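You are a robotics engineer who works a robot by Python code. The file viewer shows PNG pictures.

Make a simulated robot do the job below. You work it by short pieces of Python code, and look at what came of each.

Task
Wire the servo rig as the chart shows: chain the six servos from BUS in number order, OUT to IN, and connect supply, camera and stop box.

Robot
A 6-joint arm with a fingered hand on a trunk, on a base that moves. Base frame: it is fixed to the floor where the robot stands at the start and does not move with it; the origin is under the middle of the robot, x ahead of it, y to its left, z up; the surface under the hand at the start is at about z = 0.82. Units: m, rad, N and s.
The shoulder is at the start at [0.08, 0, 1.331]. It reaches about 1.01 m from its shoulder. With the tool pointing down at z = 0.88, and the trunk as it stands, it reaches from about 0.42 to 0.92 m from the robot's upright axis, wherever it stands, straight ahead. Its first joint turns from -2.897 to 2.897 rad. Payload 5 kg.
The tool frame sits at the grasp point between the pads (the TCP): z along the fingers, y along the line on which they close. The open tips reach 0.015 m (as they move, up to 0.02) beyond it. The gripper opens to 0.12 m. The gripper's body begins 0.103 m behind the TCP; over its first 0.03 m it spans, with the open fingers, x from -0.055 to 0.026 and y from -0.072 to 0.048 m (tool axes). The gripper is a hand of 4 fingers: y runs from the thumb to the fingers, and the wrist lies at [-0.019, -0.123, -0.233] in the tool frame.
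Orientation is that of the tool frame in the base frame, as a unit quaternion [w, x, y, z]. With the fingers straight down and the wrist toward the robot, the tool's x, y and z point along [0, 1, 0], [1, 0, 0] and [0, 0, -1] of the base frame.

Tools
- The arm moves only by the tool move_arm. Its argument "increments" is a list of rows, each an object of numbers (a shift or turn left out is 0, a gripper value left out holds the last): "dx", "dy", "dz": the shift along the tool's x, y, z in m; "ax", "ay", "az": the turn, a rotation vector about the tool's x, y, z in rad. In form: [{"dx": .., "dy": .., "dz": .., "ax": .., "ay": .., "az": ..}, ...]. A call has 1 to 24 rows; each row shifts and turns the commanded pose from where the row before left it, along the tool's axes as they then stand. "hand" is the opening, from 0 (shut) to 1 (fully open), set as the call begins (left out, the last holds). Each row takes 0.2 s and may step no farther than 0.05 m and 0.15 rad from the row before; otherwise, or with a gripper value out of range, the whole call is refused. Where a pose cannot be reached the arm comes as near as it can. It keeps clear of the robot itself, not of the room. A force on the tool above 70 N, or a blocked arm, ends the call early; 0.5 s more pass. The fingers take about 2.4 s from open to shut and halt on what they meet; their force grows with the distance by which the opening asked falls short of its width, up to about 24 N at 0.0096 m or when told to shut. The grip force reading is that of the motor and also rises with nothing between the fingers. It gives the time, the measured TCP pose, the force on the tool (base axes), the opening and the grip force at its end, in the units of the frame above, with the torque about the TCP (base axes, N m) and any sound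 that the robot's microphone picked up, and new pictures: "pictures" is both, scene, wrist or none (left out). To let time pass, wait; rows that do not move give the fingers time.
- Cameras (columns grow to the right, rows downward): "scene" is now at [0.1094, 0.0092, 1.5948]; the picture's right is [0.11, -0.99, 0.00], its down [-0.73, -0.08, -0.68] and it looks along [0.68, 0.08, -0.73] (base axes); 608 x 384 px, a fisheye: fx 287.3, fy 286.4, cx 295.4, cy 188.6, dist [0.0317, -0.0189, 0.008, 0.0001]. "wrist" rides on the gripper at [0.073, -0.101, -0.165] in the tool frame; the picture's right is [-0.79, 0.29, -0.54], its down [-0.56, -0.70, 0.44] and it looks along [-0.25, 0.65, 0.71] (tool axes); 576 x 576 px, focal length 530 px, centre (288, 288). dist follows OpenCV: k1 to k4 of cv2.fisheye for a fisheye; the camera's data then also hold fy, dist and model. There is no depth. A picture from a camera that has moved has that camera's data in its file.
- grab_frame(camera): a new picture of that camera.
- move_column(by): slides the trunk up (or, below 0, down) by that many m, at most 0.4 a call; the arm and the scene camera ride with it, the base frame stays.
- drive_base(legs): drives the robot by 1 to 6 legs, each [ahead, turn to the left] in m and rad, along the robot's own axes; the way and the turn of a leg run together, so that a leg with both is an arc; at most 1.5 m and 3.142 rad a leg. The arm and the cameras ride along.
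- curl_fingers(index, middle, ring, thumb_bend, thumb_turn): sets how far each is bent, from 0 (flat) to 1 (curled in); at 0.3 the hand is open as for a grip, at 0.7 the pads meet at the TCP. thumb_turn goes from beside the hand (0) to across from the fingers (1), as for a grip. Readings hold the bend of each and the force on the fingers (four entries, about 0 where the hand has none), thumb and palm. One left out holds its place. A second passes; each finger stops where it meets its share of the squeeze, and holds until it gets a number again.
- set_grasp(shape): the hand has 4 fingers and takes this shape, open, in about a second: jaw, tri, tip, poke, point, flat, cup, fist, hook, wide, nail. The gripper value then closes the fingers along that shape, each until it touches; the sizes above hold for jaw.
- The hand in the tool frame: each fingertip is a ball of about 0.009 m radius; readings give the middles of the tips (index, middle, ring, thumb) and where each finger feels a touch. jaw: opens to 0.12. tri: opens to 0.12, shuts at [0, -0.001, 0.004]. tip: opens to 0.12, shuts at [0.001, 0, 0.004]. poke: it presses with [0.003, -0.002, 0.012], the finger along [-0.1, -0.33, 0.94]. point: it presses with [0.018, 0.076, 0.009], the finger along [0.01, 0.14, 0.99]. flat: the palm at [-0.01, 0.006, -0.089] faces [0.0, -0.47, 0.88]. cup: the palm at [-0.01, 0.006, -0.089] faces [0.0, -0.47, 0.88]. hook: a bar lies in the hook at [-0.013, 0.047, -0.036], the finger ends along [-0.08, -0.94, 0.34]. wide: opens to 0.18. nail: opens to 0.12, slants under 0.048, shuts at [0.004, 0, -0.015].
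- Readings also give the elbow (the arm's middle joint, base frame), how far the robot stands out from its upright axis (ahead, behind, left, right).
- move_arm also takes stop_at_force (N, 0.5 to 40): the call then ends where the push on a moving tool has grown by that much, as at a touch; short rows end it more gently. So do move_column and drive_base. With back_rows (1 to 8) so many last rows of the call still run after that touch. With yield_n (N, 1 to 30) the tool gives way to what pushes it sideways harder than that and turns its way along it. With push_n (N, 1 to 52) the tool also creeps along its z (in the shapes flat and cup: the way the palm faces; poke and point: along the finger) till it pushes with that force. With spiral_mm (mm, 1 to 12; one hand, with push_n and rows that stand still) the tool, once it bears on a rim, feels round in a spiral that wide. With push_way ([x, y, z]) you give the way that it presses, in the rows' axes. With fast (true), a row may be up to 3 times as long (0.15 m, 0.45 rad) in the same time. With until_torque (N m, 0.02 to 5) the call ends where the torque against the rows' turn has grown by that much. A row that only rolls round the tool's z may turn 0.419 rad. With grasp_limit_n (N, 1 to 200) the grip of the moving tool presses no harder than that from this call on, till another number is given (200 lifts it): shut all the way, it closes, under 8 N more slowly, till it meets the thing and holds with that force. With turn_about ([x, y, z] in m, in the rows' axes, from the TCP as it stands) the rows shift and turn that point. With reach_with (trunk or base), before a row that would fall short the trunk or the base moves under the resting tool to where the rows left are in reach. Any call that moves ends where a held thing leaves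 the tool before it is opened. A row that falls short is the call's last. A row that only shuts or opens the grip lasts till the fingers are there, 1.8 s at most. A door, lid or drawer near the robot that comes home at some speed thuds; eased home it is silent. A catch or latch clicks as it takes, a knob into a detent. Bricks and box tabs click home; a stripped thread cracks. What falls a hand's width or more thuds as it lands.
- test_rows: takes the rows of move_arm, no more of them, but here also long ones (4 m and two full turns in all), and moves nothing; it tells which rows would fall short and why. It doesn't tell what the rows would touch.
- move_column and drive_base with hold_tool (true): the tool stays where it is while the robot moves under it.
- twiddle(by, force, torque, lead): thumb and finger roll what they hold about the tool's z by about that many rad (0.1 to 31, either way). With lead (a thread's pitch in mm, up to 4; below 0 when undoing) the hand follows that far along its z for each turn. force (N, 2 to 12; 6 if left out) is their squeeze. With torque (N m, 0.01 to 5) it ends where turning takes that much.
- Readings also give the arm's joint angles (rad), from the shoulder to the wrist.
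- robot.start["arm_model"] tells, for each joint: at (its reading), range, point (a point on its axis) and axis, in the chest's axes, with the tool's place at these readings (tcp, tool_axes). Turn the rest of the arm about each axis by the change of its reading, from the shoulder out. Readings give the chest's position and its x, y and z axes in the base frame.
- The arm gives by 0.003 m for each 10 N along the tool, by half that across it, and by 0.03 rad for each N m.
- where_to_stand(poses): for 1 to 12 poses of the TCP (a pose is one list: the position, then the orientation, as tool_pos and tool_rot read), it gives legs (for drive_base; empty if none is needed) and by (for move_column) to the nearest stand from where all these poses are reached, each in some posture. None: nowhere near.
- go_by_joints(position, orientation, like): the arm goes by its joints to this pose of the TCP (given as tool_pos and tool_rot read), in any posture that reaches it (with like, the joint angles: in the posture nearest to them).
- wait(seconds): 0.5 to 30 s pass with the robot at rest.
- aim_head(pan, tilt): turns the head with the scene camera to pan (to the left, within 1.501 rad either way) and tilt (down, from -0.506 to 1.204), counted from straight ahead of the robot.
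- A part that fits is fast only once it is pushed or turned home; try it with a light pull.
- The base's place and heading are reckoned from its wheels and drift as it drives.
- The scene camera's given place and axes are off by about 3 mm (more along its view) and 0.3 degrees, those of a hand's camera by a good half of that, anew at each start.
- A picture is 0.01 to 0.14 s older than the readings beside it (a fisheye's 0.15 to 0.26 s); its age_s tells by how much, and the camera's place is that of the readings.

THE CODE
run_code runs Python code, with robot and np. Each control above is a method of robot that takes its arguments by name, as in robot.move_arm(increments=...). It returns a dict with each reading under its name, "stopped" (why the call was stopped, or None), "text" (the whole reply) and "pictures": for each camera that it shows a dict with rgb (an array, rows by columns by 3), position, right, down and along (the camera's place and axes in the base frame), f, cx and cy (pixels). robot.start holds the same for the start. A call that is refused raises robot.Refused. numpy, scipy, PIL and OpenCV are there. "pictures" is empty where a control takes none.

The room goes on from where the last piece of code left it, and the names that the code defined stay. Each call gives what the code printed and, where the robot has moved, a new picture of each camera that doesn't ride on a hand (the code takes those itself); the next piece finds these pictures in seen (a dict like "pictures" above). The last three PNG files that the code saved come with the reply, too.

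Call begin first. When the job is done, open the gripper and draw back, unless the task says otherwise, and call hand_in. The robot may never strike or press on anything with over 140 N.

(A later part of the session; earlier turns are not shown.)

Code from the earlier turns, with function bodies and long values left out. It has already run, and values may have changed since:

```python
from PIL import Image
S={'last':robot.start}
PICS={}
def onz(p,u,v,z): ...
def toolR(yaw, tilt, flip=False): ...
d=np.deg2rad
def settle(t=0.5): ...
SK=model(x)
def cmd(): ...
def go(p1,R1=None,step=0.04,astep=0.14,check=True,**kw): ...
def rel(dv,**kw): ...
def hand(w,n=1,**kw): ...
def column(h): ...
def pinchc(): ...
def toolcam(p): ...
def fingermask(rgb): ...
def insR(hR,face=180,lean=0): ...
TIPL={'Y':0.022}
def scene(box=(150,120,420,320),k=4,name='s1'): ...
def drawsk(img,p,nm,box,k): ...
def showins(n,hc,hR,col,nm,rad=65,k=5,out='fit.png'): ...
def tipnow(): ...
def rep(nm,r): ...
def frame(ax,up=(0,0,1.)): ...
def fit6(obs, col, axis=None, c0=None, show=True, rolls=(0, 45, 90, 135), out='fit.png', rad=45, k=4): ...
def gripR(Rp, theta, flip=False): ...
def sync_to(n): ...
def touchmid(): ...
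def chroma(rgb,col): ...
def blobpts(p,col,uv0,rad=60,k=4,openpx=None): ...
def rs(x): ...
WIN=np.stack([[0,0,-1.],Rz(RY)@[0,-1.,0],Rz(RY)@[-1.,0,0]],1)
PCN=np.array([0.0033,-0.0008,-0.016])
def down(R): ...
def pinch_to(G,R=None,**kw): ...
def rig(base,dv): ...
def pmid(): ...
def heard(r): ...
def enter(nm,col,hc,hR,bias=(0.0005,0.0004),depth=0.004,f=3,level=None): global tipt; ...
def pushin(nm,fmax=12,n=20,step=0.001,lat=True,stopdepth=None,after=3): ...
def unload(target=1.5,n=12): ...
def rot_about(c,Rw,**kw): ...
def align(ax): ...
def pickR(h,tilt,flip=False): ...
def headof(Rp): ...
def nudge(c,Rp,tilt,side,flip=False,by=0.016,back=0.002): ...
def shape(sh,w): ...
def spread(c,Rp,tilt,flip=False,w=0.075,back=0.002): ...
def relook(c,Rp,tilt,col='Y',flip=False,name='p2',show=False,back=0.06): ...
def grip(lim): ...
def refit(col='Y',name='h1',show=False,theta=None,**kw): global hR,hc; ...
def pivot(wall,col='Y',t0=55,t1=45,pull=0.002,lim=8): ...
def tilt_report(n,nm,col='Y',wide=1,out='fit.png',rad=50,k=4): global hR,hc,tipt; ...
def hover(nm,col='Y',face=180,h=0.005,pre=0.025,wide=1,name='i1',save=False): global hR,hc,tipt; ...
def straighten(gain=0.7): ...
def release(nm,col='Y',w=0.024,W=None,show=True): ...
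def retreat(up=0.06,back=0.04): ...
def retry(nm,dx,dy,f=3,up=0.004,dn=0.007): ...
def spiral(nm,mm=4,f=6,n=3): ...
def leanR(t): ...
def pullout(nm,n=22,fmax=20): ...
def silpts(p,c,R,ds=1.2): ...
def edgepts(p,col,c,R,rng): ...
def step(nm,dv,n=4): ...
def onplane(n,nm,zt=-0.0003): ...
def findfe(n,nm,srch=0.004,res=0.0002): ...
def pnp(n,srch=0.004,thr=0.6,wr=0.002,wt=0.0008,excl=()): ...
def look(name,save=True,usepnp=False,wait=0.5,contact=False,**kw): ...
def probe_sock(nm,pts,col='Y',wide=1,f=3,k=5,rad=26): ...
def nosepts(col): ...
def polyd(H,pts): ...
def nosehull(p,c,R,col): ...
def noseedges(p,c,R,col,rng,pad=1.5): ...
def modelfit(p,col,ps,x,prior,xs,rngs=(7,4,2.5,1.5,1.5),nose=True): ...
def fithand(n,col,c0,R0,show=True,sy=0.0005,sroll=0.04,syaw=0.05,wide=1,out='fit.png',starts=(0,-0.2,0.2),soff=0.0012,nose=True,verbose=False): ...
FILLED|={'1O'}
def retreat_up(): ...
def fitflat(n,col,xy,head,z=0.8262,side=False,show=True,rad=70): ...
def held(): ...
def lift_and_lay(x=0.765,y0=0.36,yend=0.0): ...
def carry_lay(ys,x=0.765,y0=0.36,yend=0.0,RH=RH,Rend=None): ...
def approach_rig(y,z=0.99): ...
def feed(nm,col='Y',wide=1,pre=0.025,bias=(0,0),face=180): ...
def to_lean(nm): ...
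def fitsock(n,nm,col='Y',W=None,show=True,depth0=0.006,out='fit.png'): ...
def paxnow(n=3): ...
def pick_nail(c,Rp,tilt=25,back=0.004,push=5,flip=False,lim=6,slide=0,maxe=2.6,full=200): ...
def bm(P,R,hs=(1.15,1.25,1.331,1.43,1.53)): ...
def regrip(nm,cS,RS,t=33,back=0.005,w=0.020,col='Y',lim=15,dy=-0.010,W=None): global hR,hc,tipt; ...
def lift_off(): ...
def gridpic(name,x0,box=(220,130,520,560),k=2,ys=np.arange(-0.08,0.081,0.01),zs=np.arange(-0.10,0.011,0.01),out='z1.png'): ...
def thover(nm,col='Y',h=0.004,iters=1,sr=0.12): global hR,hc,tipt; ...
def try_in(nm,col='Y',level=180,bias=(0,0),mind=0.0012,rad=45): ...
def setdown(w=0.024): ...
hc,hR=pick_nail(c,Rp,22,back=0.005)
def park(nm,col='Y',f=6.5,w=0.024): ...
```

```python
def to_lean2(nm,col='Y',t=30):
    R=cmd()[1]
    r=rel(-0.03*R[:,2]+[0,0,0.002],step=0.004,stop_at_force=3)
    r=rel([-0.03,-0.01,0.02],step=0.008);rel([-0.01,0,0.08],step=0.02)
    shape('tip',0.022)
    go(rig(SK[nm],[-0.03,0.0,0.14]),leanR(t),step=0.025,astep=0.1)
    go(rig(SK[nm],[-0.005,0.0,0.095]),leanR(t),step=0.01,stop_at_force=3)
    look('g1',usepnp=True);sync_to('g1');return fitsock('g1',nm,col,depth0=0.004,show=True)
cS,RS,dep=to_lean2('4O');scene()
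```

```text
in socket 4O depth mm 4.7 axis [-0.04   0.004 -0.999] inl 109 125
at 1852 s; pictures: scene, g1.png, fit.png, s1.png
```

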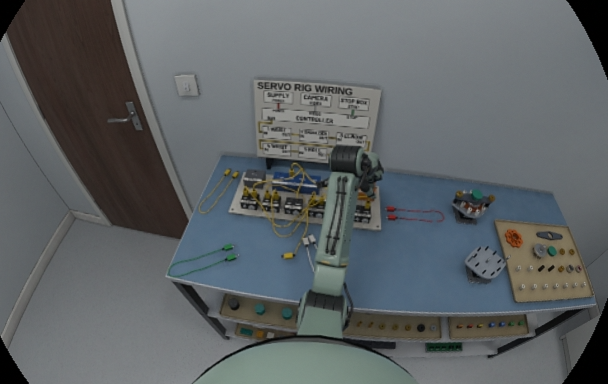

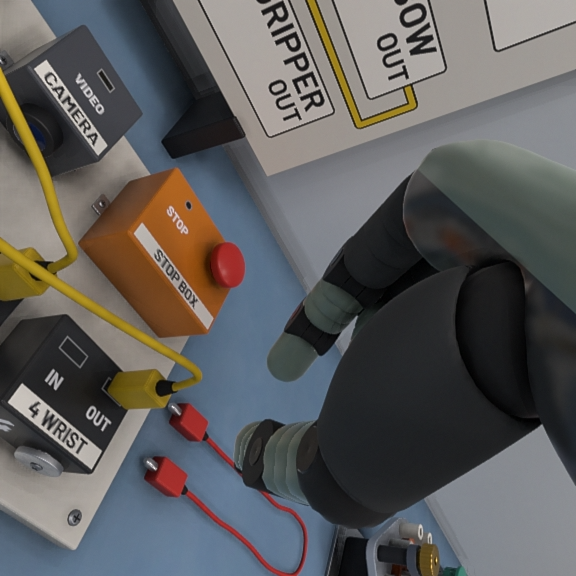

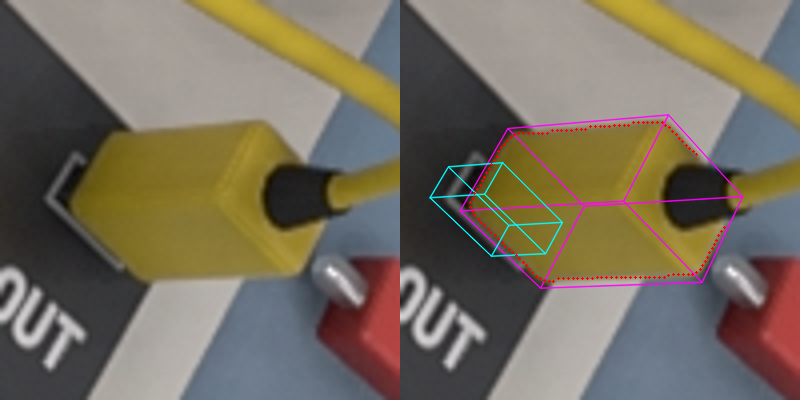

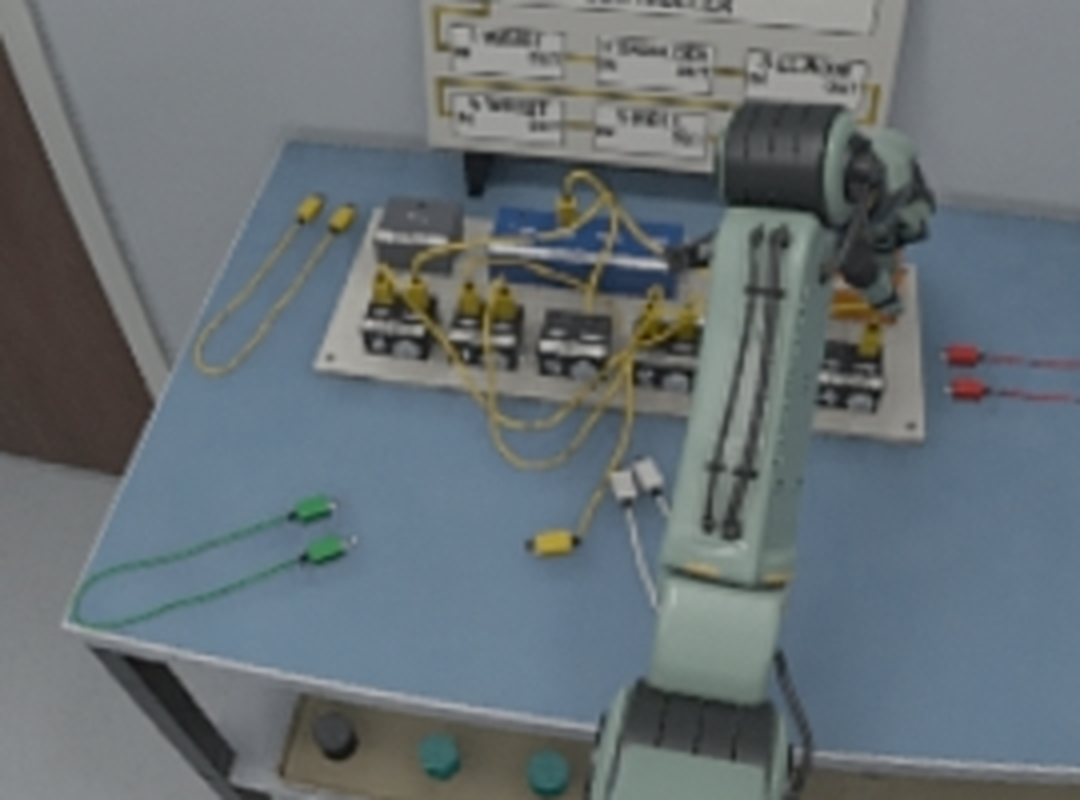

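```python
def take(nm,cS,RS,col='Y',t=30,up=0.02):
    if not regrip(nm,cS,RS,t=t,dy=0,lim=15,col=col): return False
    pullout(nm,n=14,fmax=14)
    rel([0,0,up],step=0.005);r=settle();print(r['mean force'])
    S['pax']=paxnow();print(S['pax'])
    refit(col,show=True,wide=2,sroll=0.12,syaw=0.12);return True
take('4O',cS,RS)
```

```text
in socket 4O depth mm 3.6 axis [-0.021  0.057 -0.998] inl 76 99
t 1861.0 pos [0.8921, -0.1635, 0.8933] F [1.2, -2.3, 2.0] M [-0.02, -0.03, -0.03] w 0.0049 ff [15.1, 0.1, 0.0, 0.0, 14.8, 0.0] stopped None
[[0.0044, 0.0103, 0.0052], [-0.0113, -0.0021, -0.0704], [-0.0329, -0.0044, -0.0789], [-0.0009, -0.014, 0.0033]] [[0.0045, 0.0054, 0.0049], None, None, [0.0007, -0.0073, 0.0046]]
-3.4:(-0.2 -0.3 -0.8) | -4.0:(0.0 -0.9 -3.5) | -1.5:(-0.6 -1.1 -5.5) | 0.5:(0.1 0.2 -0.2) | 3.3:(0.1 0.0 -0.2)
ff [14.9, 0.0, 0.0, 0.1, 14.9, 0.0] None
[-0.37, -0.01, 0.21]
[0.1183 0.9884 0.0954]
hand fit inl 120 / 137 theta 32.5 roll,yaw 0.027 0.002 pinch in plug [-4.8 -0.3 -0.1]
at 1869 s; pictures: scene, z1.png, fit.png
```

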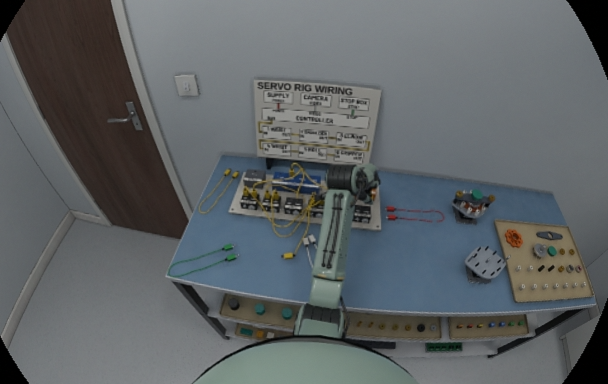

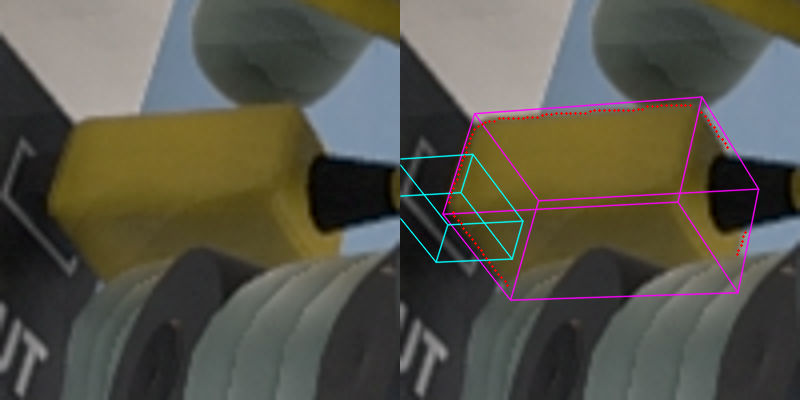

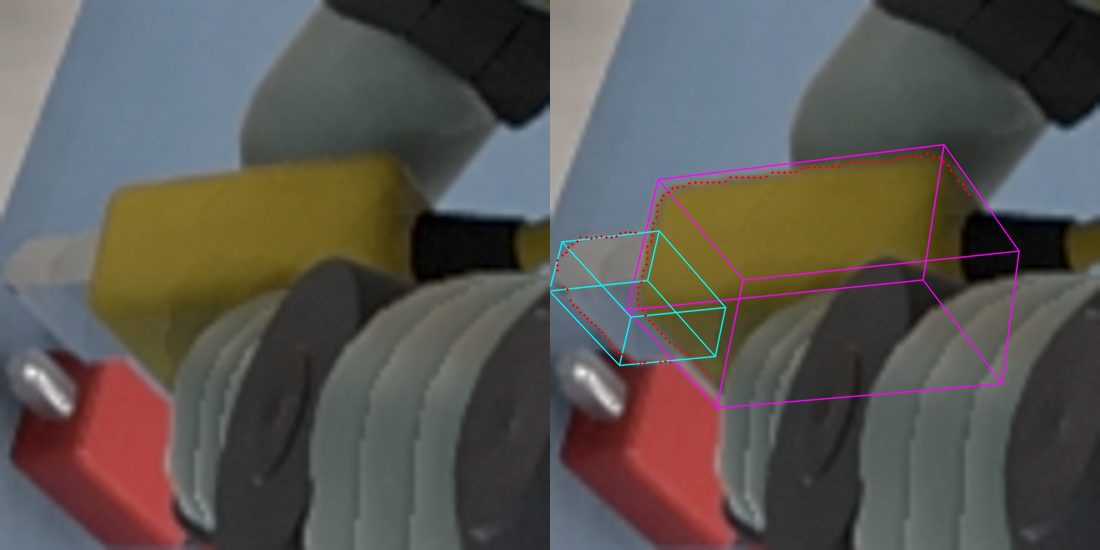

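```python
Ri=insR(hR,180);tipt=hc+hR[:,0]*TIPL['Y']
go(rig(SK['4O'],[-0.06,0.0,0.04])-Ri@tipt,Ri,step=0.01,astep=0.04)
go(rig(SK['6I'],[-0.06,0.0,0.03])-Ri@tipt,Ri,step=0.008);r=settle();print(r['mean force'])
r=go(rig(SK['6I'],[-0.03,0.0,0.015])-Ri@tipt,Ri,step=0.004,stop_at_force=3);r=settle();print(r['mean force'])
look('w',usepnp=True);sync_to('w');scene()
```

```text
[0.2, -0.64, -0.14]
[0.01, 0.04, -0.31]
at 1878 s; pictures: scene, w.png, s1.png
```

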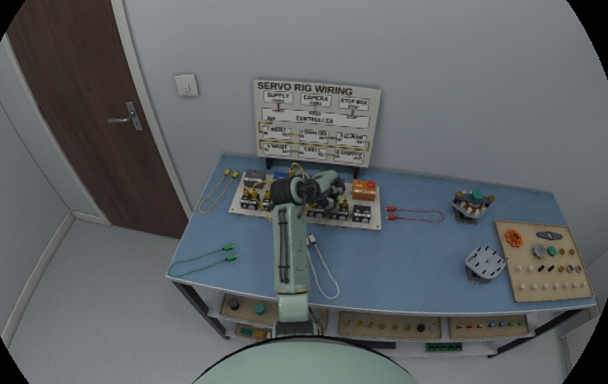

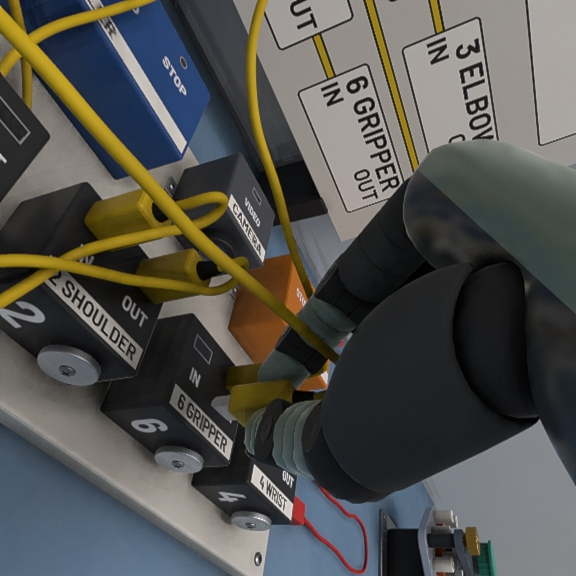

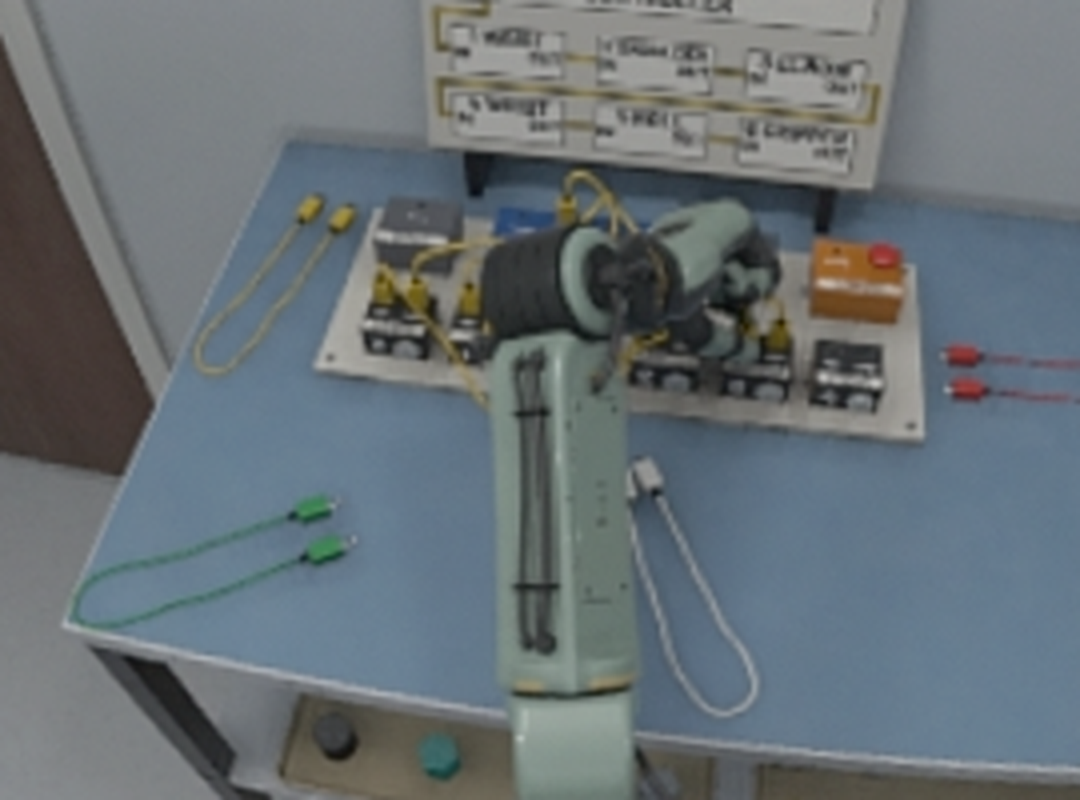

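```python
for dx in (-0.015,0.0):
    r=go(rig(SK['6I'],[dx,0.0,0.010])-Ri@tipt,Ri,step=0.002,stop_at_force=3,free=False);r=settle();print(r['mean force'],r['finger forces'])
thover('6I');print(S['last']['mean force'])
Image.fromarray(PICS['i1']['rgb']).save('w.png')
```

```text
[0.14, 0.23, -0.64] [15.5, 0.0, 0.0, 0.0, 15.6, 0.0]
[-0.29, -0.23, -0.24] [15.5, 0.0, 0.0, 0.1, 15.5, 0.0]
hand fit inl 93 / 118 theta 31.2 roll,yaw 0.065 0.01 pinch in plug [-4.4  1.1  0.2]
tip-socket (rig frame, mm) [0.25 0.46 5.14] axis [ 0.003 -0.02  -1.   ] wide [ 0.043 -0.999  0.02 ]
[-0.32, 0.09, -0.01]
at 1885 s; pictures: scene, z1.png, w.png
```

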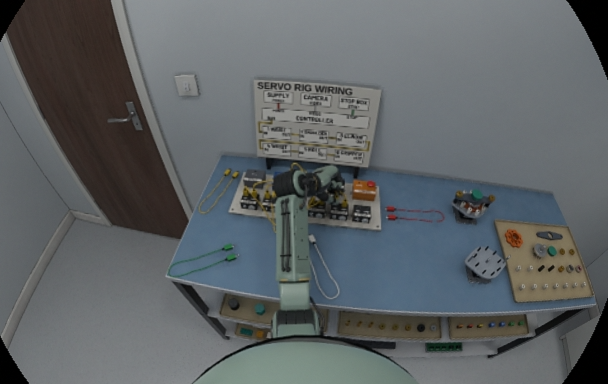

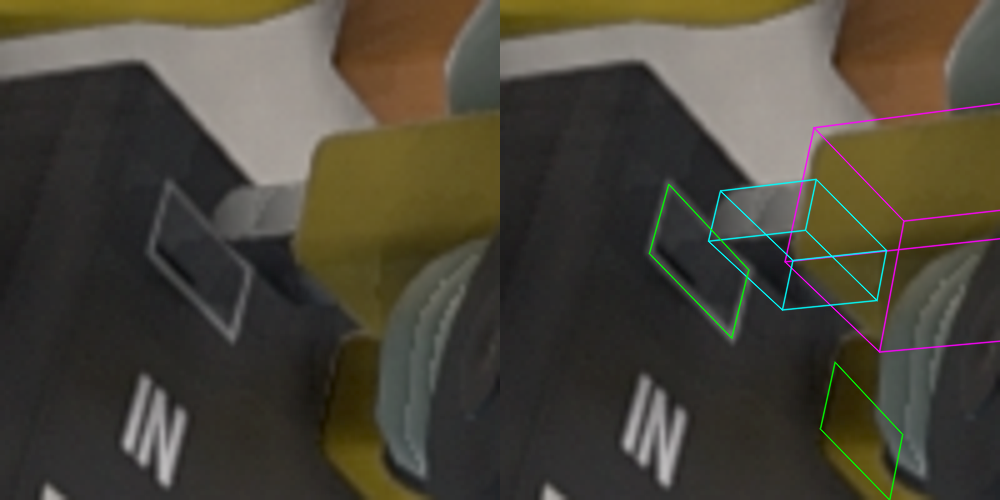

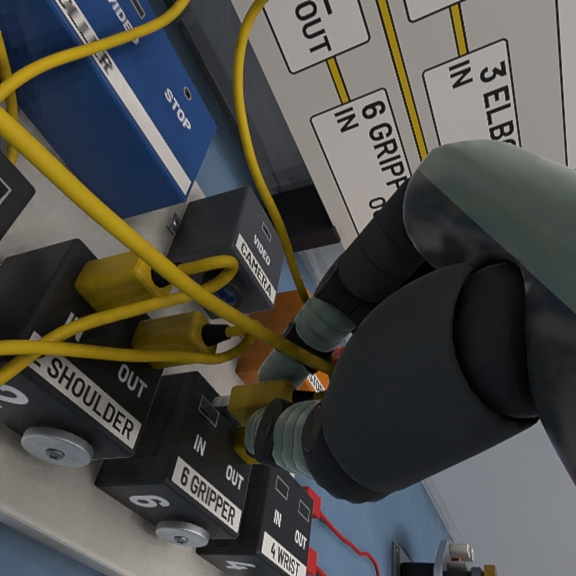

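```python
def finish(nm,col='Y',w=0.021,fmax=15):
    ok=pushin(nm,fmax=fmax,n=20,after=4)
    if ok:
        FILLED.add(nm);release(nm,col,w=w)
    return ok
if try_in('6I'): finish('6I')
```

```text
t 1888.6 pos [0.8969, -0.0536, 0.8957] F [0.9, 0.2, 0.6] M [-0.01, -0.01, 0.02] w 0.0021 ff [16.0, 0.1, 0.1, 0.0, 15.5, 0.0] stopped stopped in row 12: the force on the tool changed by as much as was asked; the commanded pose now lies on the row's line, as far along as the tool got
tip [ 0.2  1.2 -0.5] F [0.9, 0.2, 0.6] None ff [16.0, 0.1, 0.1, 0.0, 15.5, 0.0] w 0.0021 stop True
tip-socket (rig frame, mm) [-0.52 -0.21 -0.1 ] axis [ 0.001 -0.003 -1.   ] wide [-0.001 -1.     0.003]
[0.15, 0.04, 1.24]
at 1889 s; pictures: scene, z1.png
```

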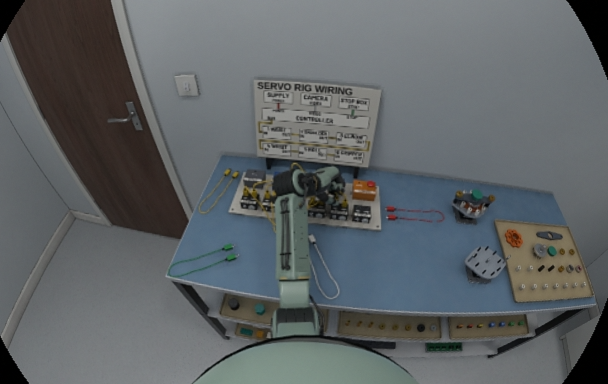

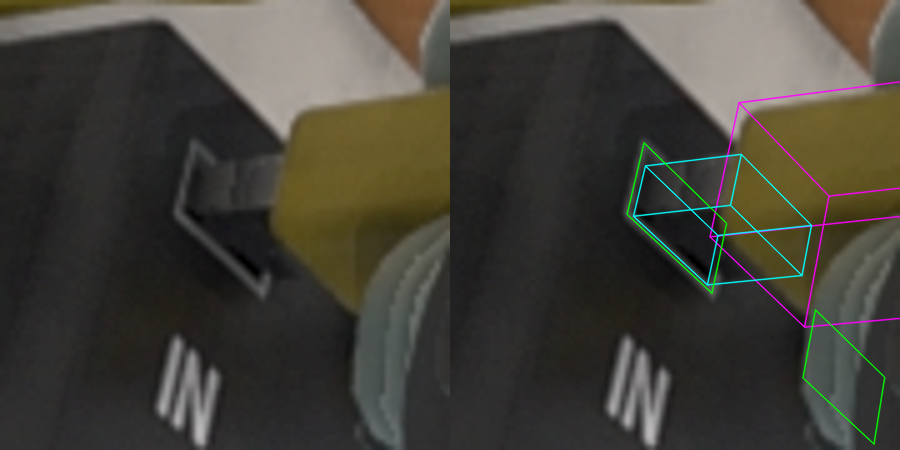

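```python
for k in range(3):
    r=step('6I',[0.0002,0,-0.001])
    if r['mean force'][2]>4: break
look('i2',usepnp=True,contact=True,save=False);e=showins('i2',hc,hR,'Y','6I',rad=45,k=5,out='z1.png')
```

```text
[ 0.3  1.4 -0.7] [0.18, 0.18, 2.4] []
[ 0.3  1.4 -0.7] [0.27, 0.04, 2.59] []
[ 0.  -0.2 -2.5] [-0.41, -0.25, 2.6] []
tip-socket (rig frame, mm) [ 0.13  0.3  -1.6 ] axis [ 0.001 -0.003 -1.   ] wide [-0.001 -1.     0.003]
at 1893 s; pictures: scene, z1.png
```

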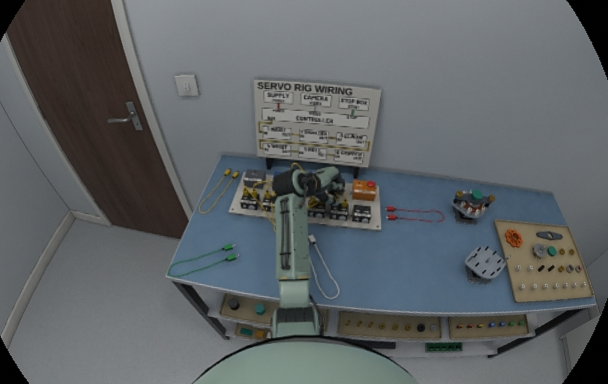

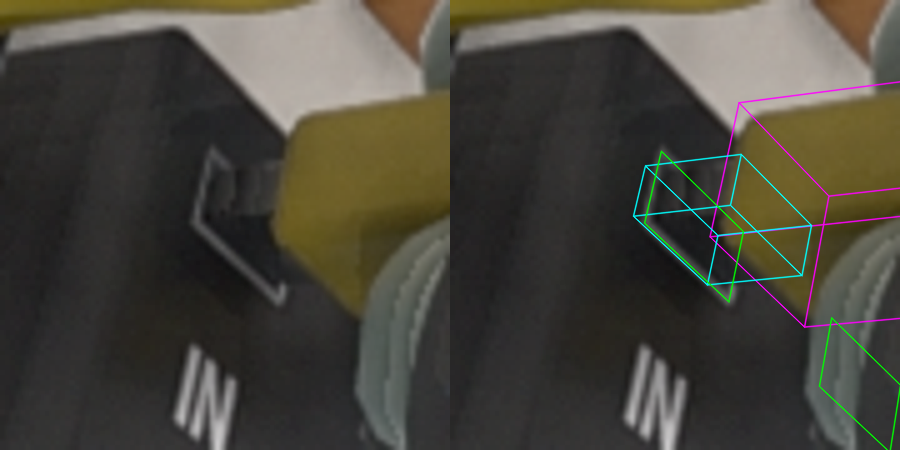

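```python
finish('6I')
Image.fromarray(PICS['r1']['rgb']).save('w.png')
```

```text
-2.0:(-0.3 0.3 3.9) | -2.4:(-0.1 0.6 5.6) | -2.4:(-0.5 0.8 5.1) | -4.3:(0.0 1.2 6.4) | -3.5:(-0.7 0.5 7.6) | -3.8:(-0.4 0.5 8.7) | -4.9:(-0.6 0.8 9.6) | -5.7:(-2.0 0.9 10.8) | -6.1:(-1.6 0.3 11.3) | -9.4:(-0.4 0.7 8.4)heard: snap | -9.6:(-0.4 0.6 9.0) | -9.9:(-0.7 -0.4 10.6) | -9.9:(-0.7 -0.5 10.9) | -9.2:(0.3 0.3 12.4)
ff [16.6, 0.1, 0.0, 0.0, 16.6, 0.0] stopped None snap True
t 1906.3 pos [0.8969, -0.0539, 0.8874] F [0.3, -0.3, 7.2] M [-0.02, -0.03, -0.02] w 0.002 ff [16.5, 0.1, 0.0, 0.1, 16.2, 0.1] stopped None
t 1907.2 pos [0.897, -0.0535, 0.8878] F [0.1, -0.1, 5.1] M [0.02, -0.09, 0.02] w 0.002 ff [16.4, 0.0, 0.1, 0.0, 16.0, 0.0] stopped None
in socket 6I depth mm 8.3 axis [ 0.014  0.019 -1.   ] inl 63 67
at 1911 s; pictures: scene, fit.png, w.png
```

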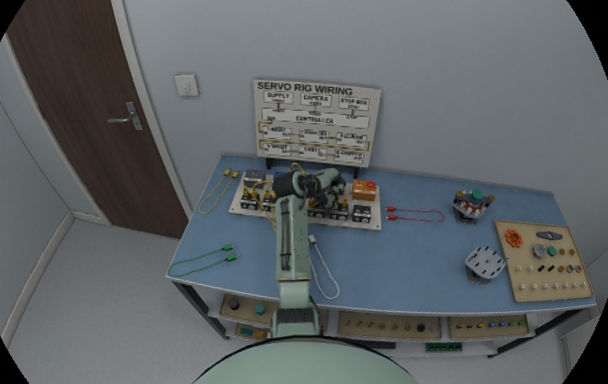

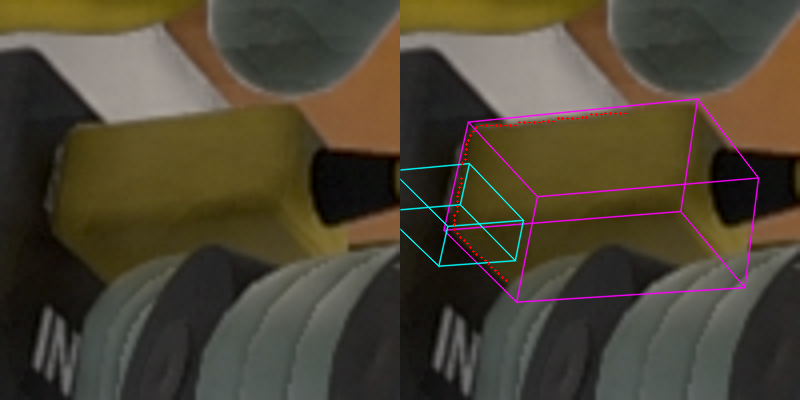

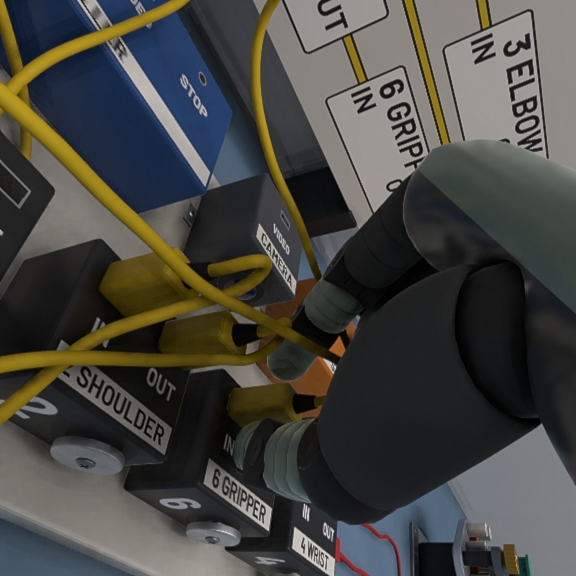

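```python
def lift_off(dx=-0.03):
    for dv,st in (([0,-0.001,0.02],0.003),([-0.002,0,0.03],0.005),([dx,0.0,0.06],0.008)):
        r=rel(dv,step=st,stop_at_force=3.5)
        if r['stopped']: print('lift stopped',r['contact_force']);return False
    return True
if lift_off():
    S['pc']=PCN.copy()
    pinch_to([0.76,-0.04,1.0],toolR(d(90),d(10)),step=0.02,astep=0.1)
    shape('nail',0.026)
    pinch_to([0.71,0.02,0.92],toolR(d(95),d(20)),step=0.02,astep=0.1)
    look('p1',usepnp=True);sync_to('p1');scene()
```

```text
at 1927 s; pictures: scene, p1.png, s1.png
```

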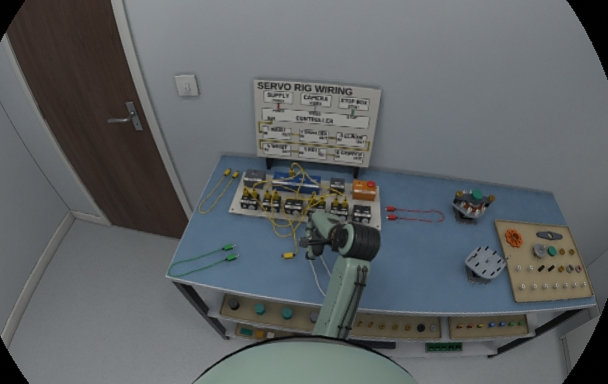

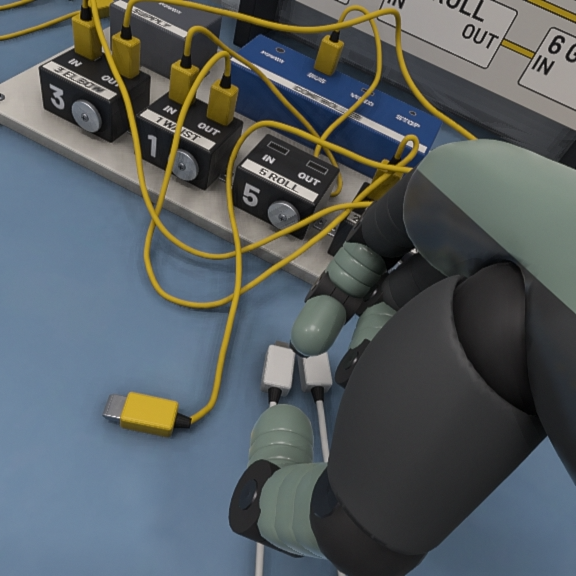

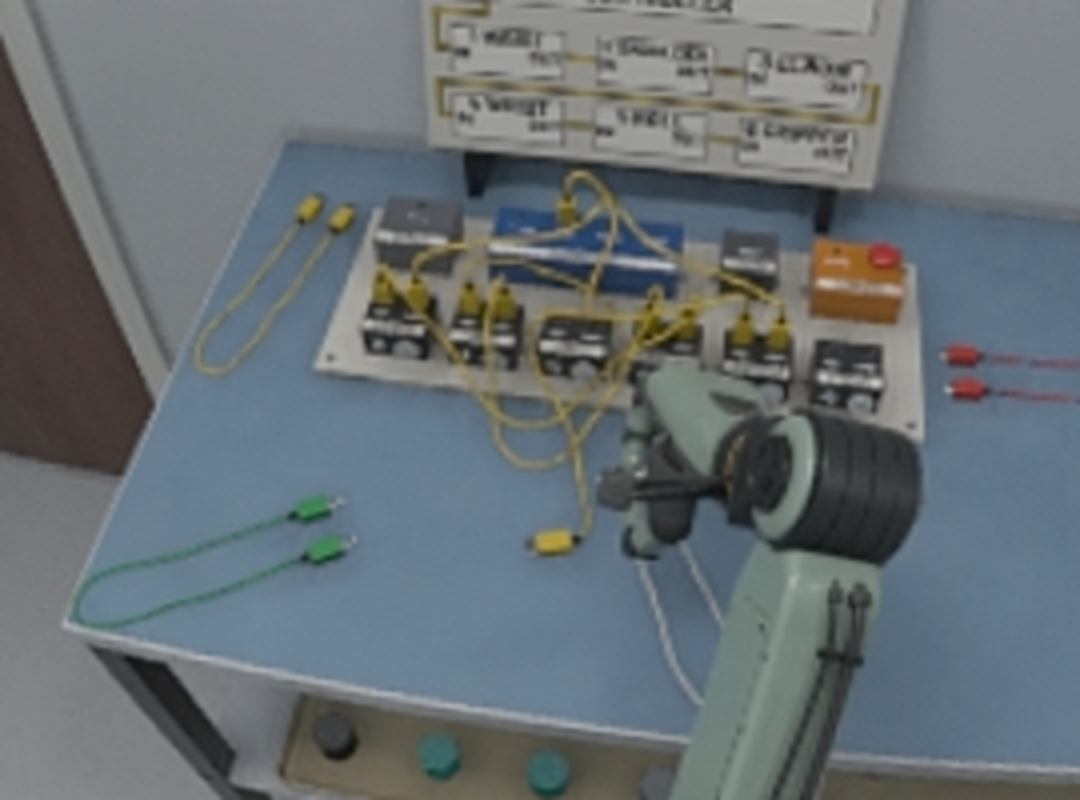

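```python
c=onz(PICS['p1'],147,414,0.8262)
c,Rp,_=fitflat('p1','Y',c,d(100),show=False)
c,Rp=relook(c,Rp,15,back=0.05)
hc,hR=pick_nail(c,Rp,15,back=0.005);S['off']=0.0035
rel([0,0,0.02],step=0.007)
refit('Y',show=True)
```

```text
flat [0.7118 0.0785 0.8262] 105.4 inl 144 181
flat [0.7116 0.0785 0.8262] 105.3 inl 190 232
t 1932.8 pos [0.7147, 0.0754, 0.8138] F [0.1, -0.1, 1.0] M [0.03, 0.0, -0.02] w 0.026 ff [0.1, 0.0, 0.1, 0.0, 1.2, 0.1] stopped stopped in row 11: the force on the tool changed by as much as was asked; the commanded pose now lies on the row's line, as far along as the tool got
touch at [ 1.   0.5 -0.1] [None, None, None, [-0.002, -0.0188, -0.007]]
closed [ 0.8  0.5 -0.4] 0.0112 [6.6, 0.1, 0.1, 0.0, 7.3, 0.0]
lifted 0.0106 [8.9, 0.0, 0.0, 0.1, 9.0, 0.1] [[0.0034, 0.0063, -0.0141], None, None, [0.0037, -0.0102, -0.0174]]
hand fit inl 136 / 194 theta 70.7 roll,yaw 0.003 0.039 pinch in plug [-3.9 -0.2  3.6]
at 1940 s; pictures: scene, fit.png
```

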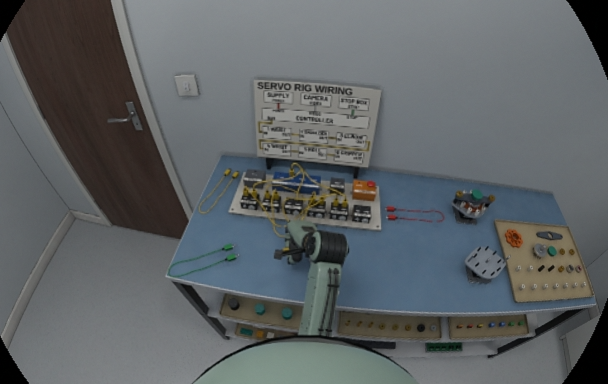

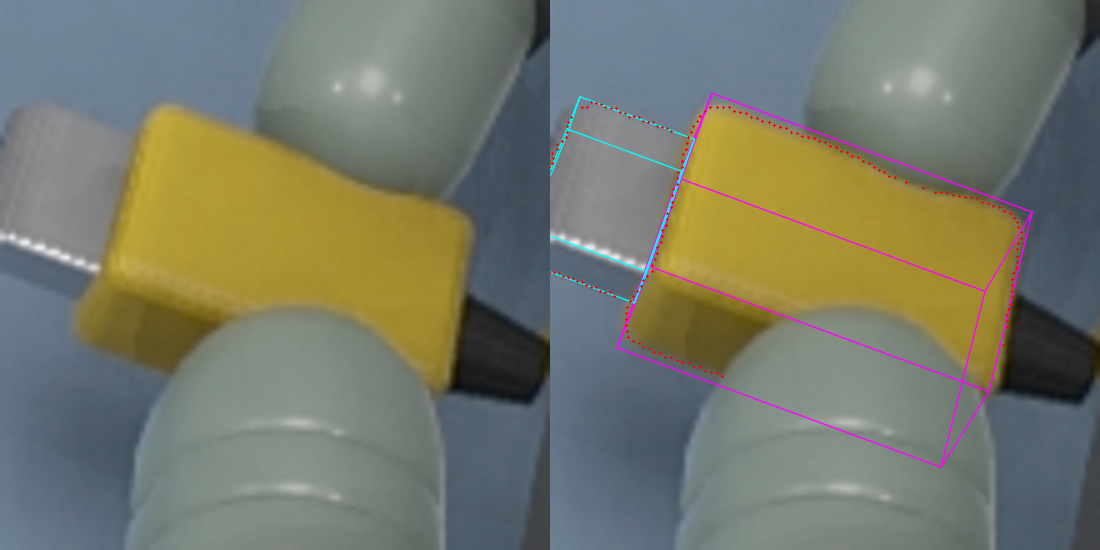

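```python
pinch_to([0.70,0.03,0.93],step=0.012);held()
pinch_to([0.71,-0.11,0.95],step=0.012);held()
pinch_to([0.80,-0.16,0.97],toolR(d(-40),d(25),True),step=0.012,astep=0.08);held()
pinch_to([0.87,-0.165,0.96],toolR(d(-15),d(45),True),step=0.012,astep=0.08);held()
pivot(rig(SK['4O'],[0.011,-0.003,0]),'Y',t0=57,t1=42)
hover('4O','Y',h=0.004)
Image.fromarray(PICS['i1']['rgb']).save('w.png')
```

```text
hand fit inl 109 / 142 theta 75.8 roll,yaw -0.005 -0.018 pinch in plug [-3.8 -0.3  4.3]
pull [1.22, -0.3, 0.41] [5.5, 0.1, 0.0, 0.1, 5.3, 0.0]
turn [0.82, -0.15, -0.24] [5.5, 0.0, 0.0, 0.0, 5.3, 0.1]
hand fit inl 124 / 164 theta 51.9 roll,yaw 0.047 -0.052 pinch in plug [-3.4 -0.1  3. ]
hand fit inl 141 / 181 theta 51.9 roll,yaw -0.001 -0.058 pinch in plug [-3.8 -0.2  2.9]
tip-socket (rig frame, mm) [-0.51  0.1   4.5 ] axis [ 0.001 -0.008 -1.   ] wide [ 0.053 -0.999  0.008]
at 1969 s; pictures: scene, fit.png, z1.png, w.png
```

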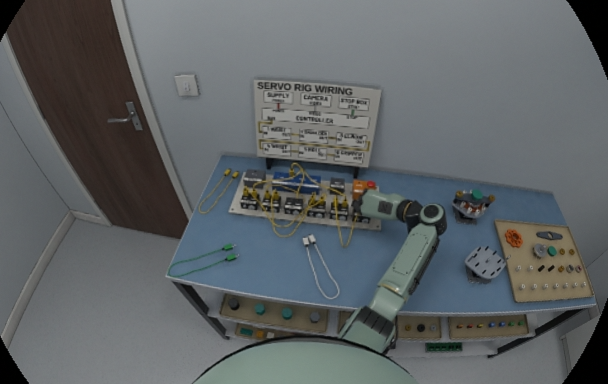

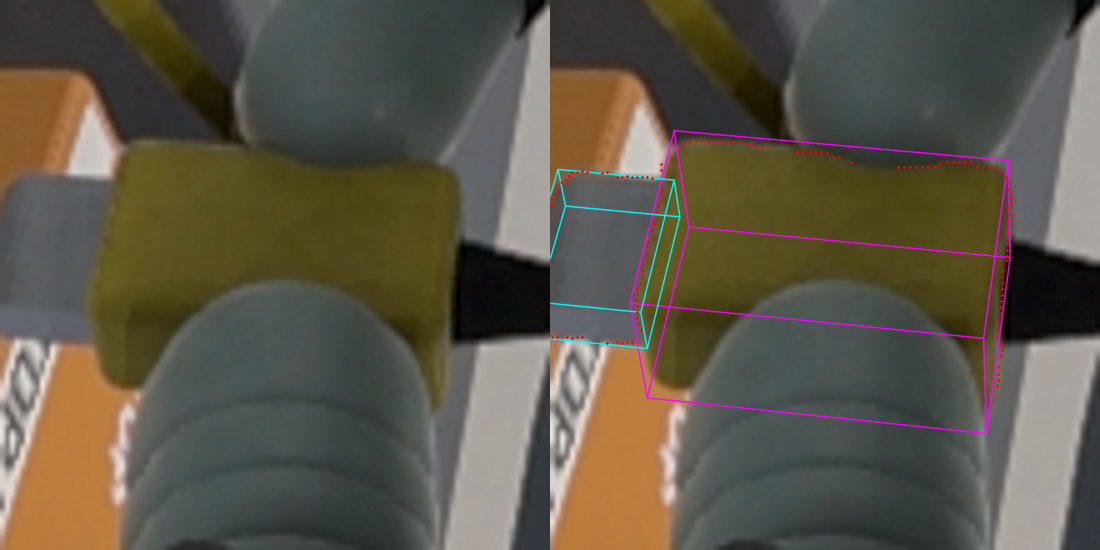

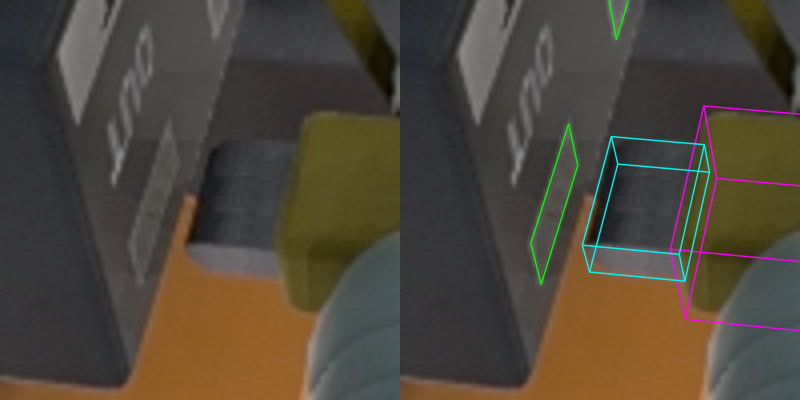

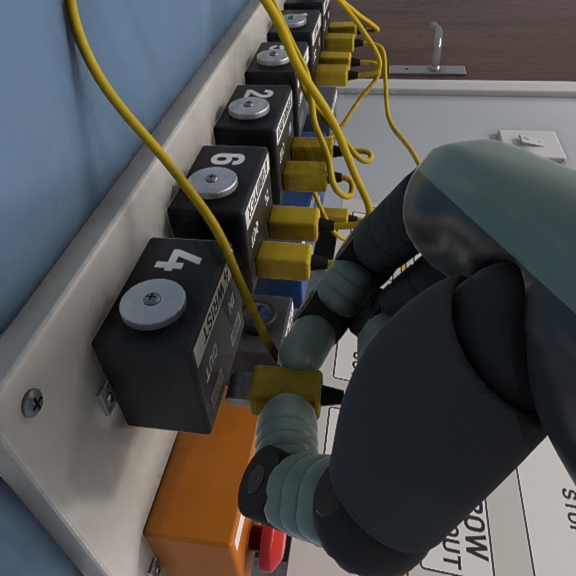

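```python
if try_in('4O'):
    cS,RS,dep=park('4O')
    cS,RS,dep=to_lean2('4O');scene()
```

```text
t 1973.3 pos [0.9014, -0.1597, 0.8831] F [-1.1, -0.8, 0.9] M [-0.04, 0.04, 0.03] w 0.0064 ff [21.4, 0.0, 0.0, 0.0, 21.8, 0.0] stopped stopped in row 14: the force on the tool changed by as much as was asked; the commanded pose now lies on the row's line, as far along as the tool got
tip [ 1.  -1.  -2.7] F [-1.1, -0.8, 0.9] None ff [21.4, 0.0, 0.0, 0.0, 21.8, 0.0] w 0.0064 stop True
tip-socket (rig frame, mm) [ 0.29 -0.76 -1.94] axis [ 0.003 -0.    -1.   ] wide [ 0.002 -1.     0.   ]
[-0.71, -0.17, 0.29]
-3.2:(-0.5 -0.1 2.0) | -3.2:(-0.9 -0.1 4.4) | -3.1:(-0.1 -0.4 3.7) | -3.6:(0.5 0.5 5.2) | -3.0:(0.1 0.4 5.7) | -4.2:(0.1 0.6 6.4) | -4.6:(-0.9 0.4 7.4)
ff [23.9, 0.0, 0.0, 0.1, 23.6, 0.0] stopped None snap False
pnp 2 0.05 [ 0.1  0.2 -0.2  0.1  0.4  0.9]
in socket 4O depth mm 3.6 axis [ 0.022 -0.081 -0.996] inl 106 137
in socket 4O depth mm 5.2 axis [-0.072 -0.038 -0.997] inl 88 118
at 2002 s; pictures: scene, g1.png, fit.png, s1.png
```

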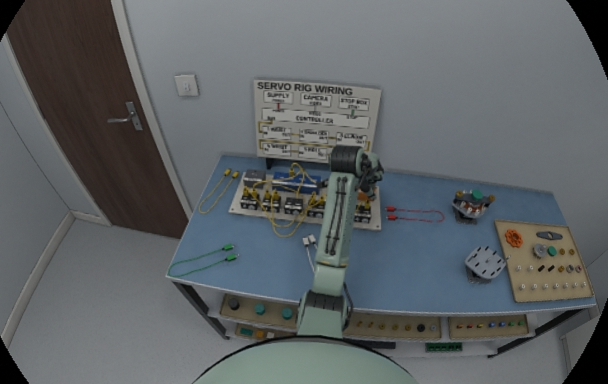

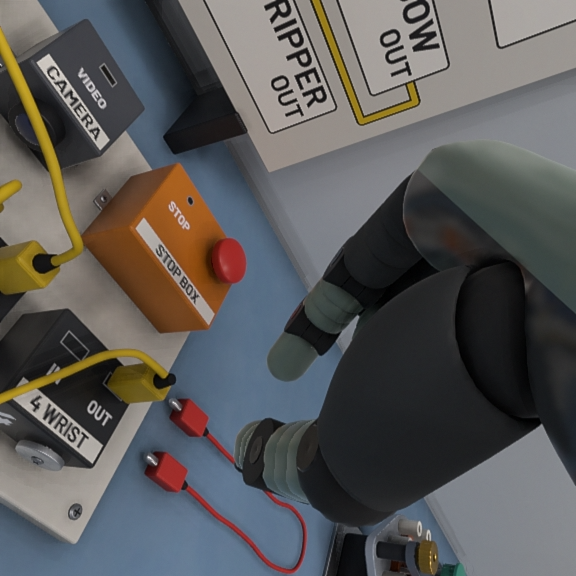

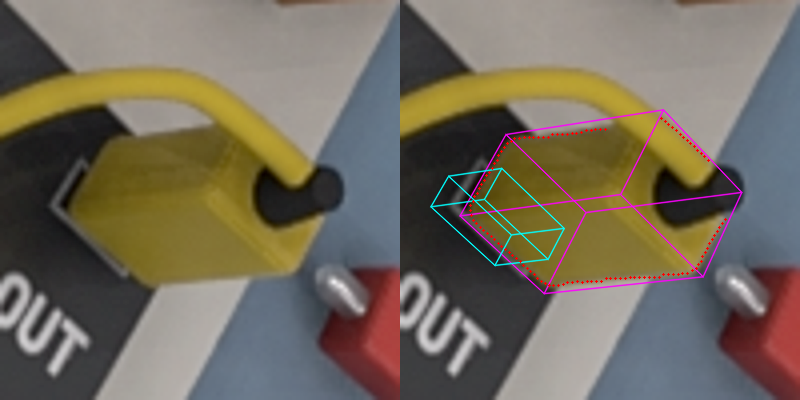

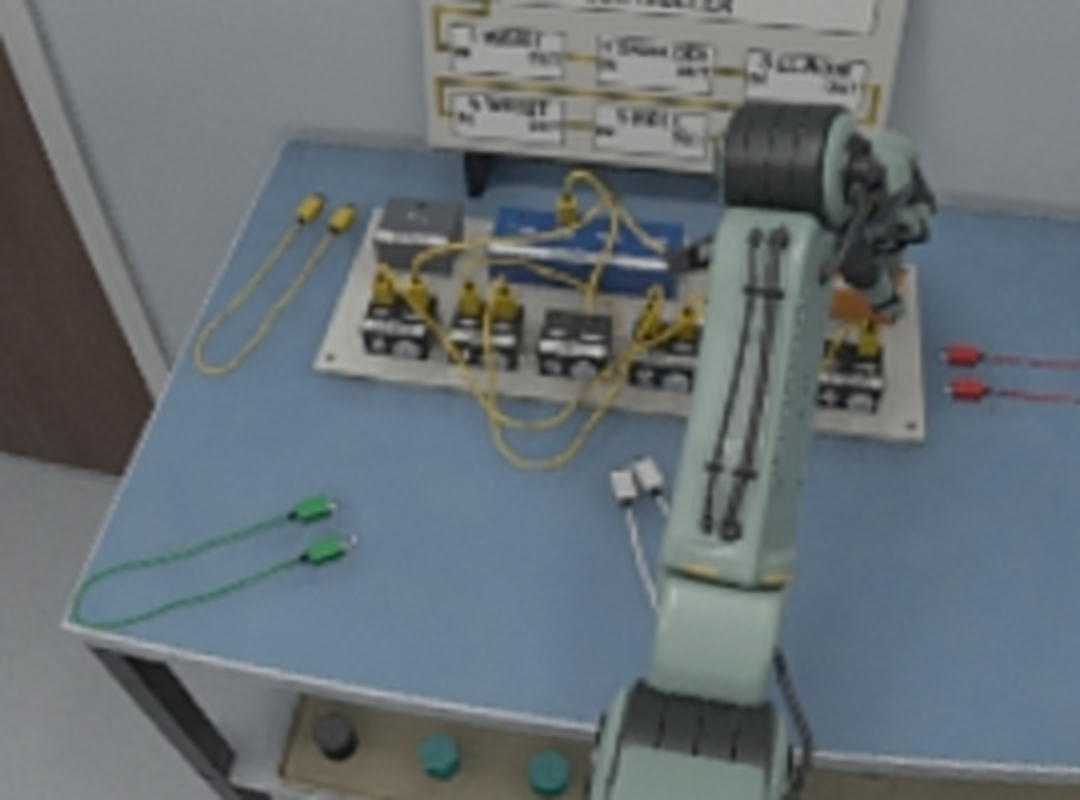

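```python
cS=SK['4O']+[0.0005,0.0005,TIPL['Y']-0.004];RS=WIN.copy()
take('4O',cS,RS)
Image.fromarray(PICS['h1']['rgb']).save('w.png')
```

```text
in socket 4O depth mm 4.2 axis [-0.033 -0.076 -0.997] inl 59 84
t 2010.7 pos [0.8922, -0.1606, 0.8912] F [0.9, -1.1, -0.6] M [-0.01, -0.03, -0.01] w 0.009 ff [13.7, 0.1, 0.1, 0.0, 13.2, 0.1] stopped None
[[0.0026, 0.01, 0.0043], [-0.0114, -0.0029, -0.0686], [-0.0335, -0.0051, -0.0782], [-0.0002, -0.0146, 0.0031]] [[0.0024, 0.0037, 0.0035], None, None, [0.0013, -0.0066, 0.0022]]
-5.1:(0.1 -0.1 -2.4) | -1.3:(-0.0 0.2 -0.0) | -1.5:(0.7 0.3 1.7) | 0.3:(0.4 0.0 -0.2) | 2.2:(0.4 0.4 -0.1) | 3.4:(0.1 -0.3 -0.0)
ff [13.3, 0.0, 0.0, 0.0, 13.3, 0.0] None
[-0.12, 0.45, 0.0]
[0.0591 0.9926 0.1063]
hand fit inl 80 / 103 theta 25.1 roll,yaw 0.03 0.042 pinch in plug [-4.9  1.5  0.3]
at 2021 s; pictures: scene, z1.png, fit.png, w.png
```

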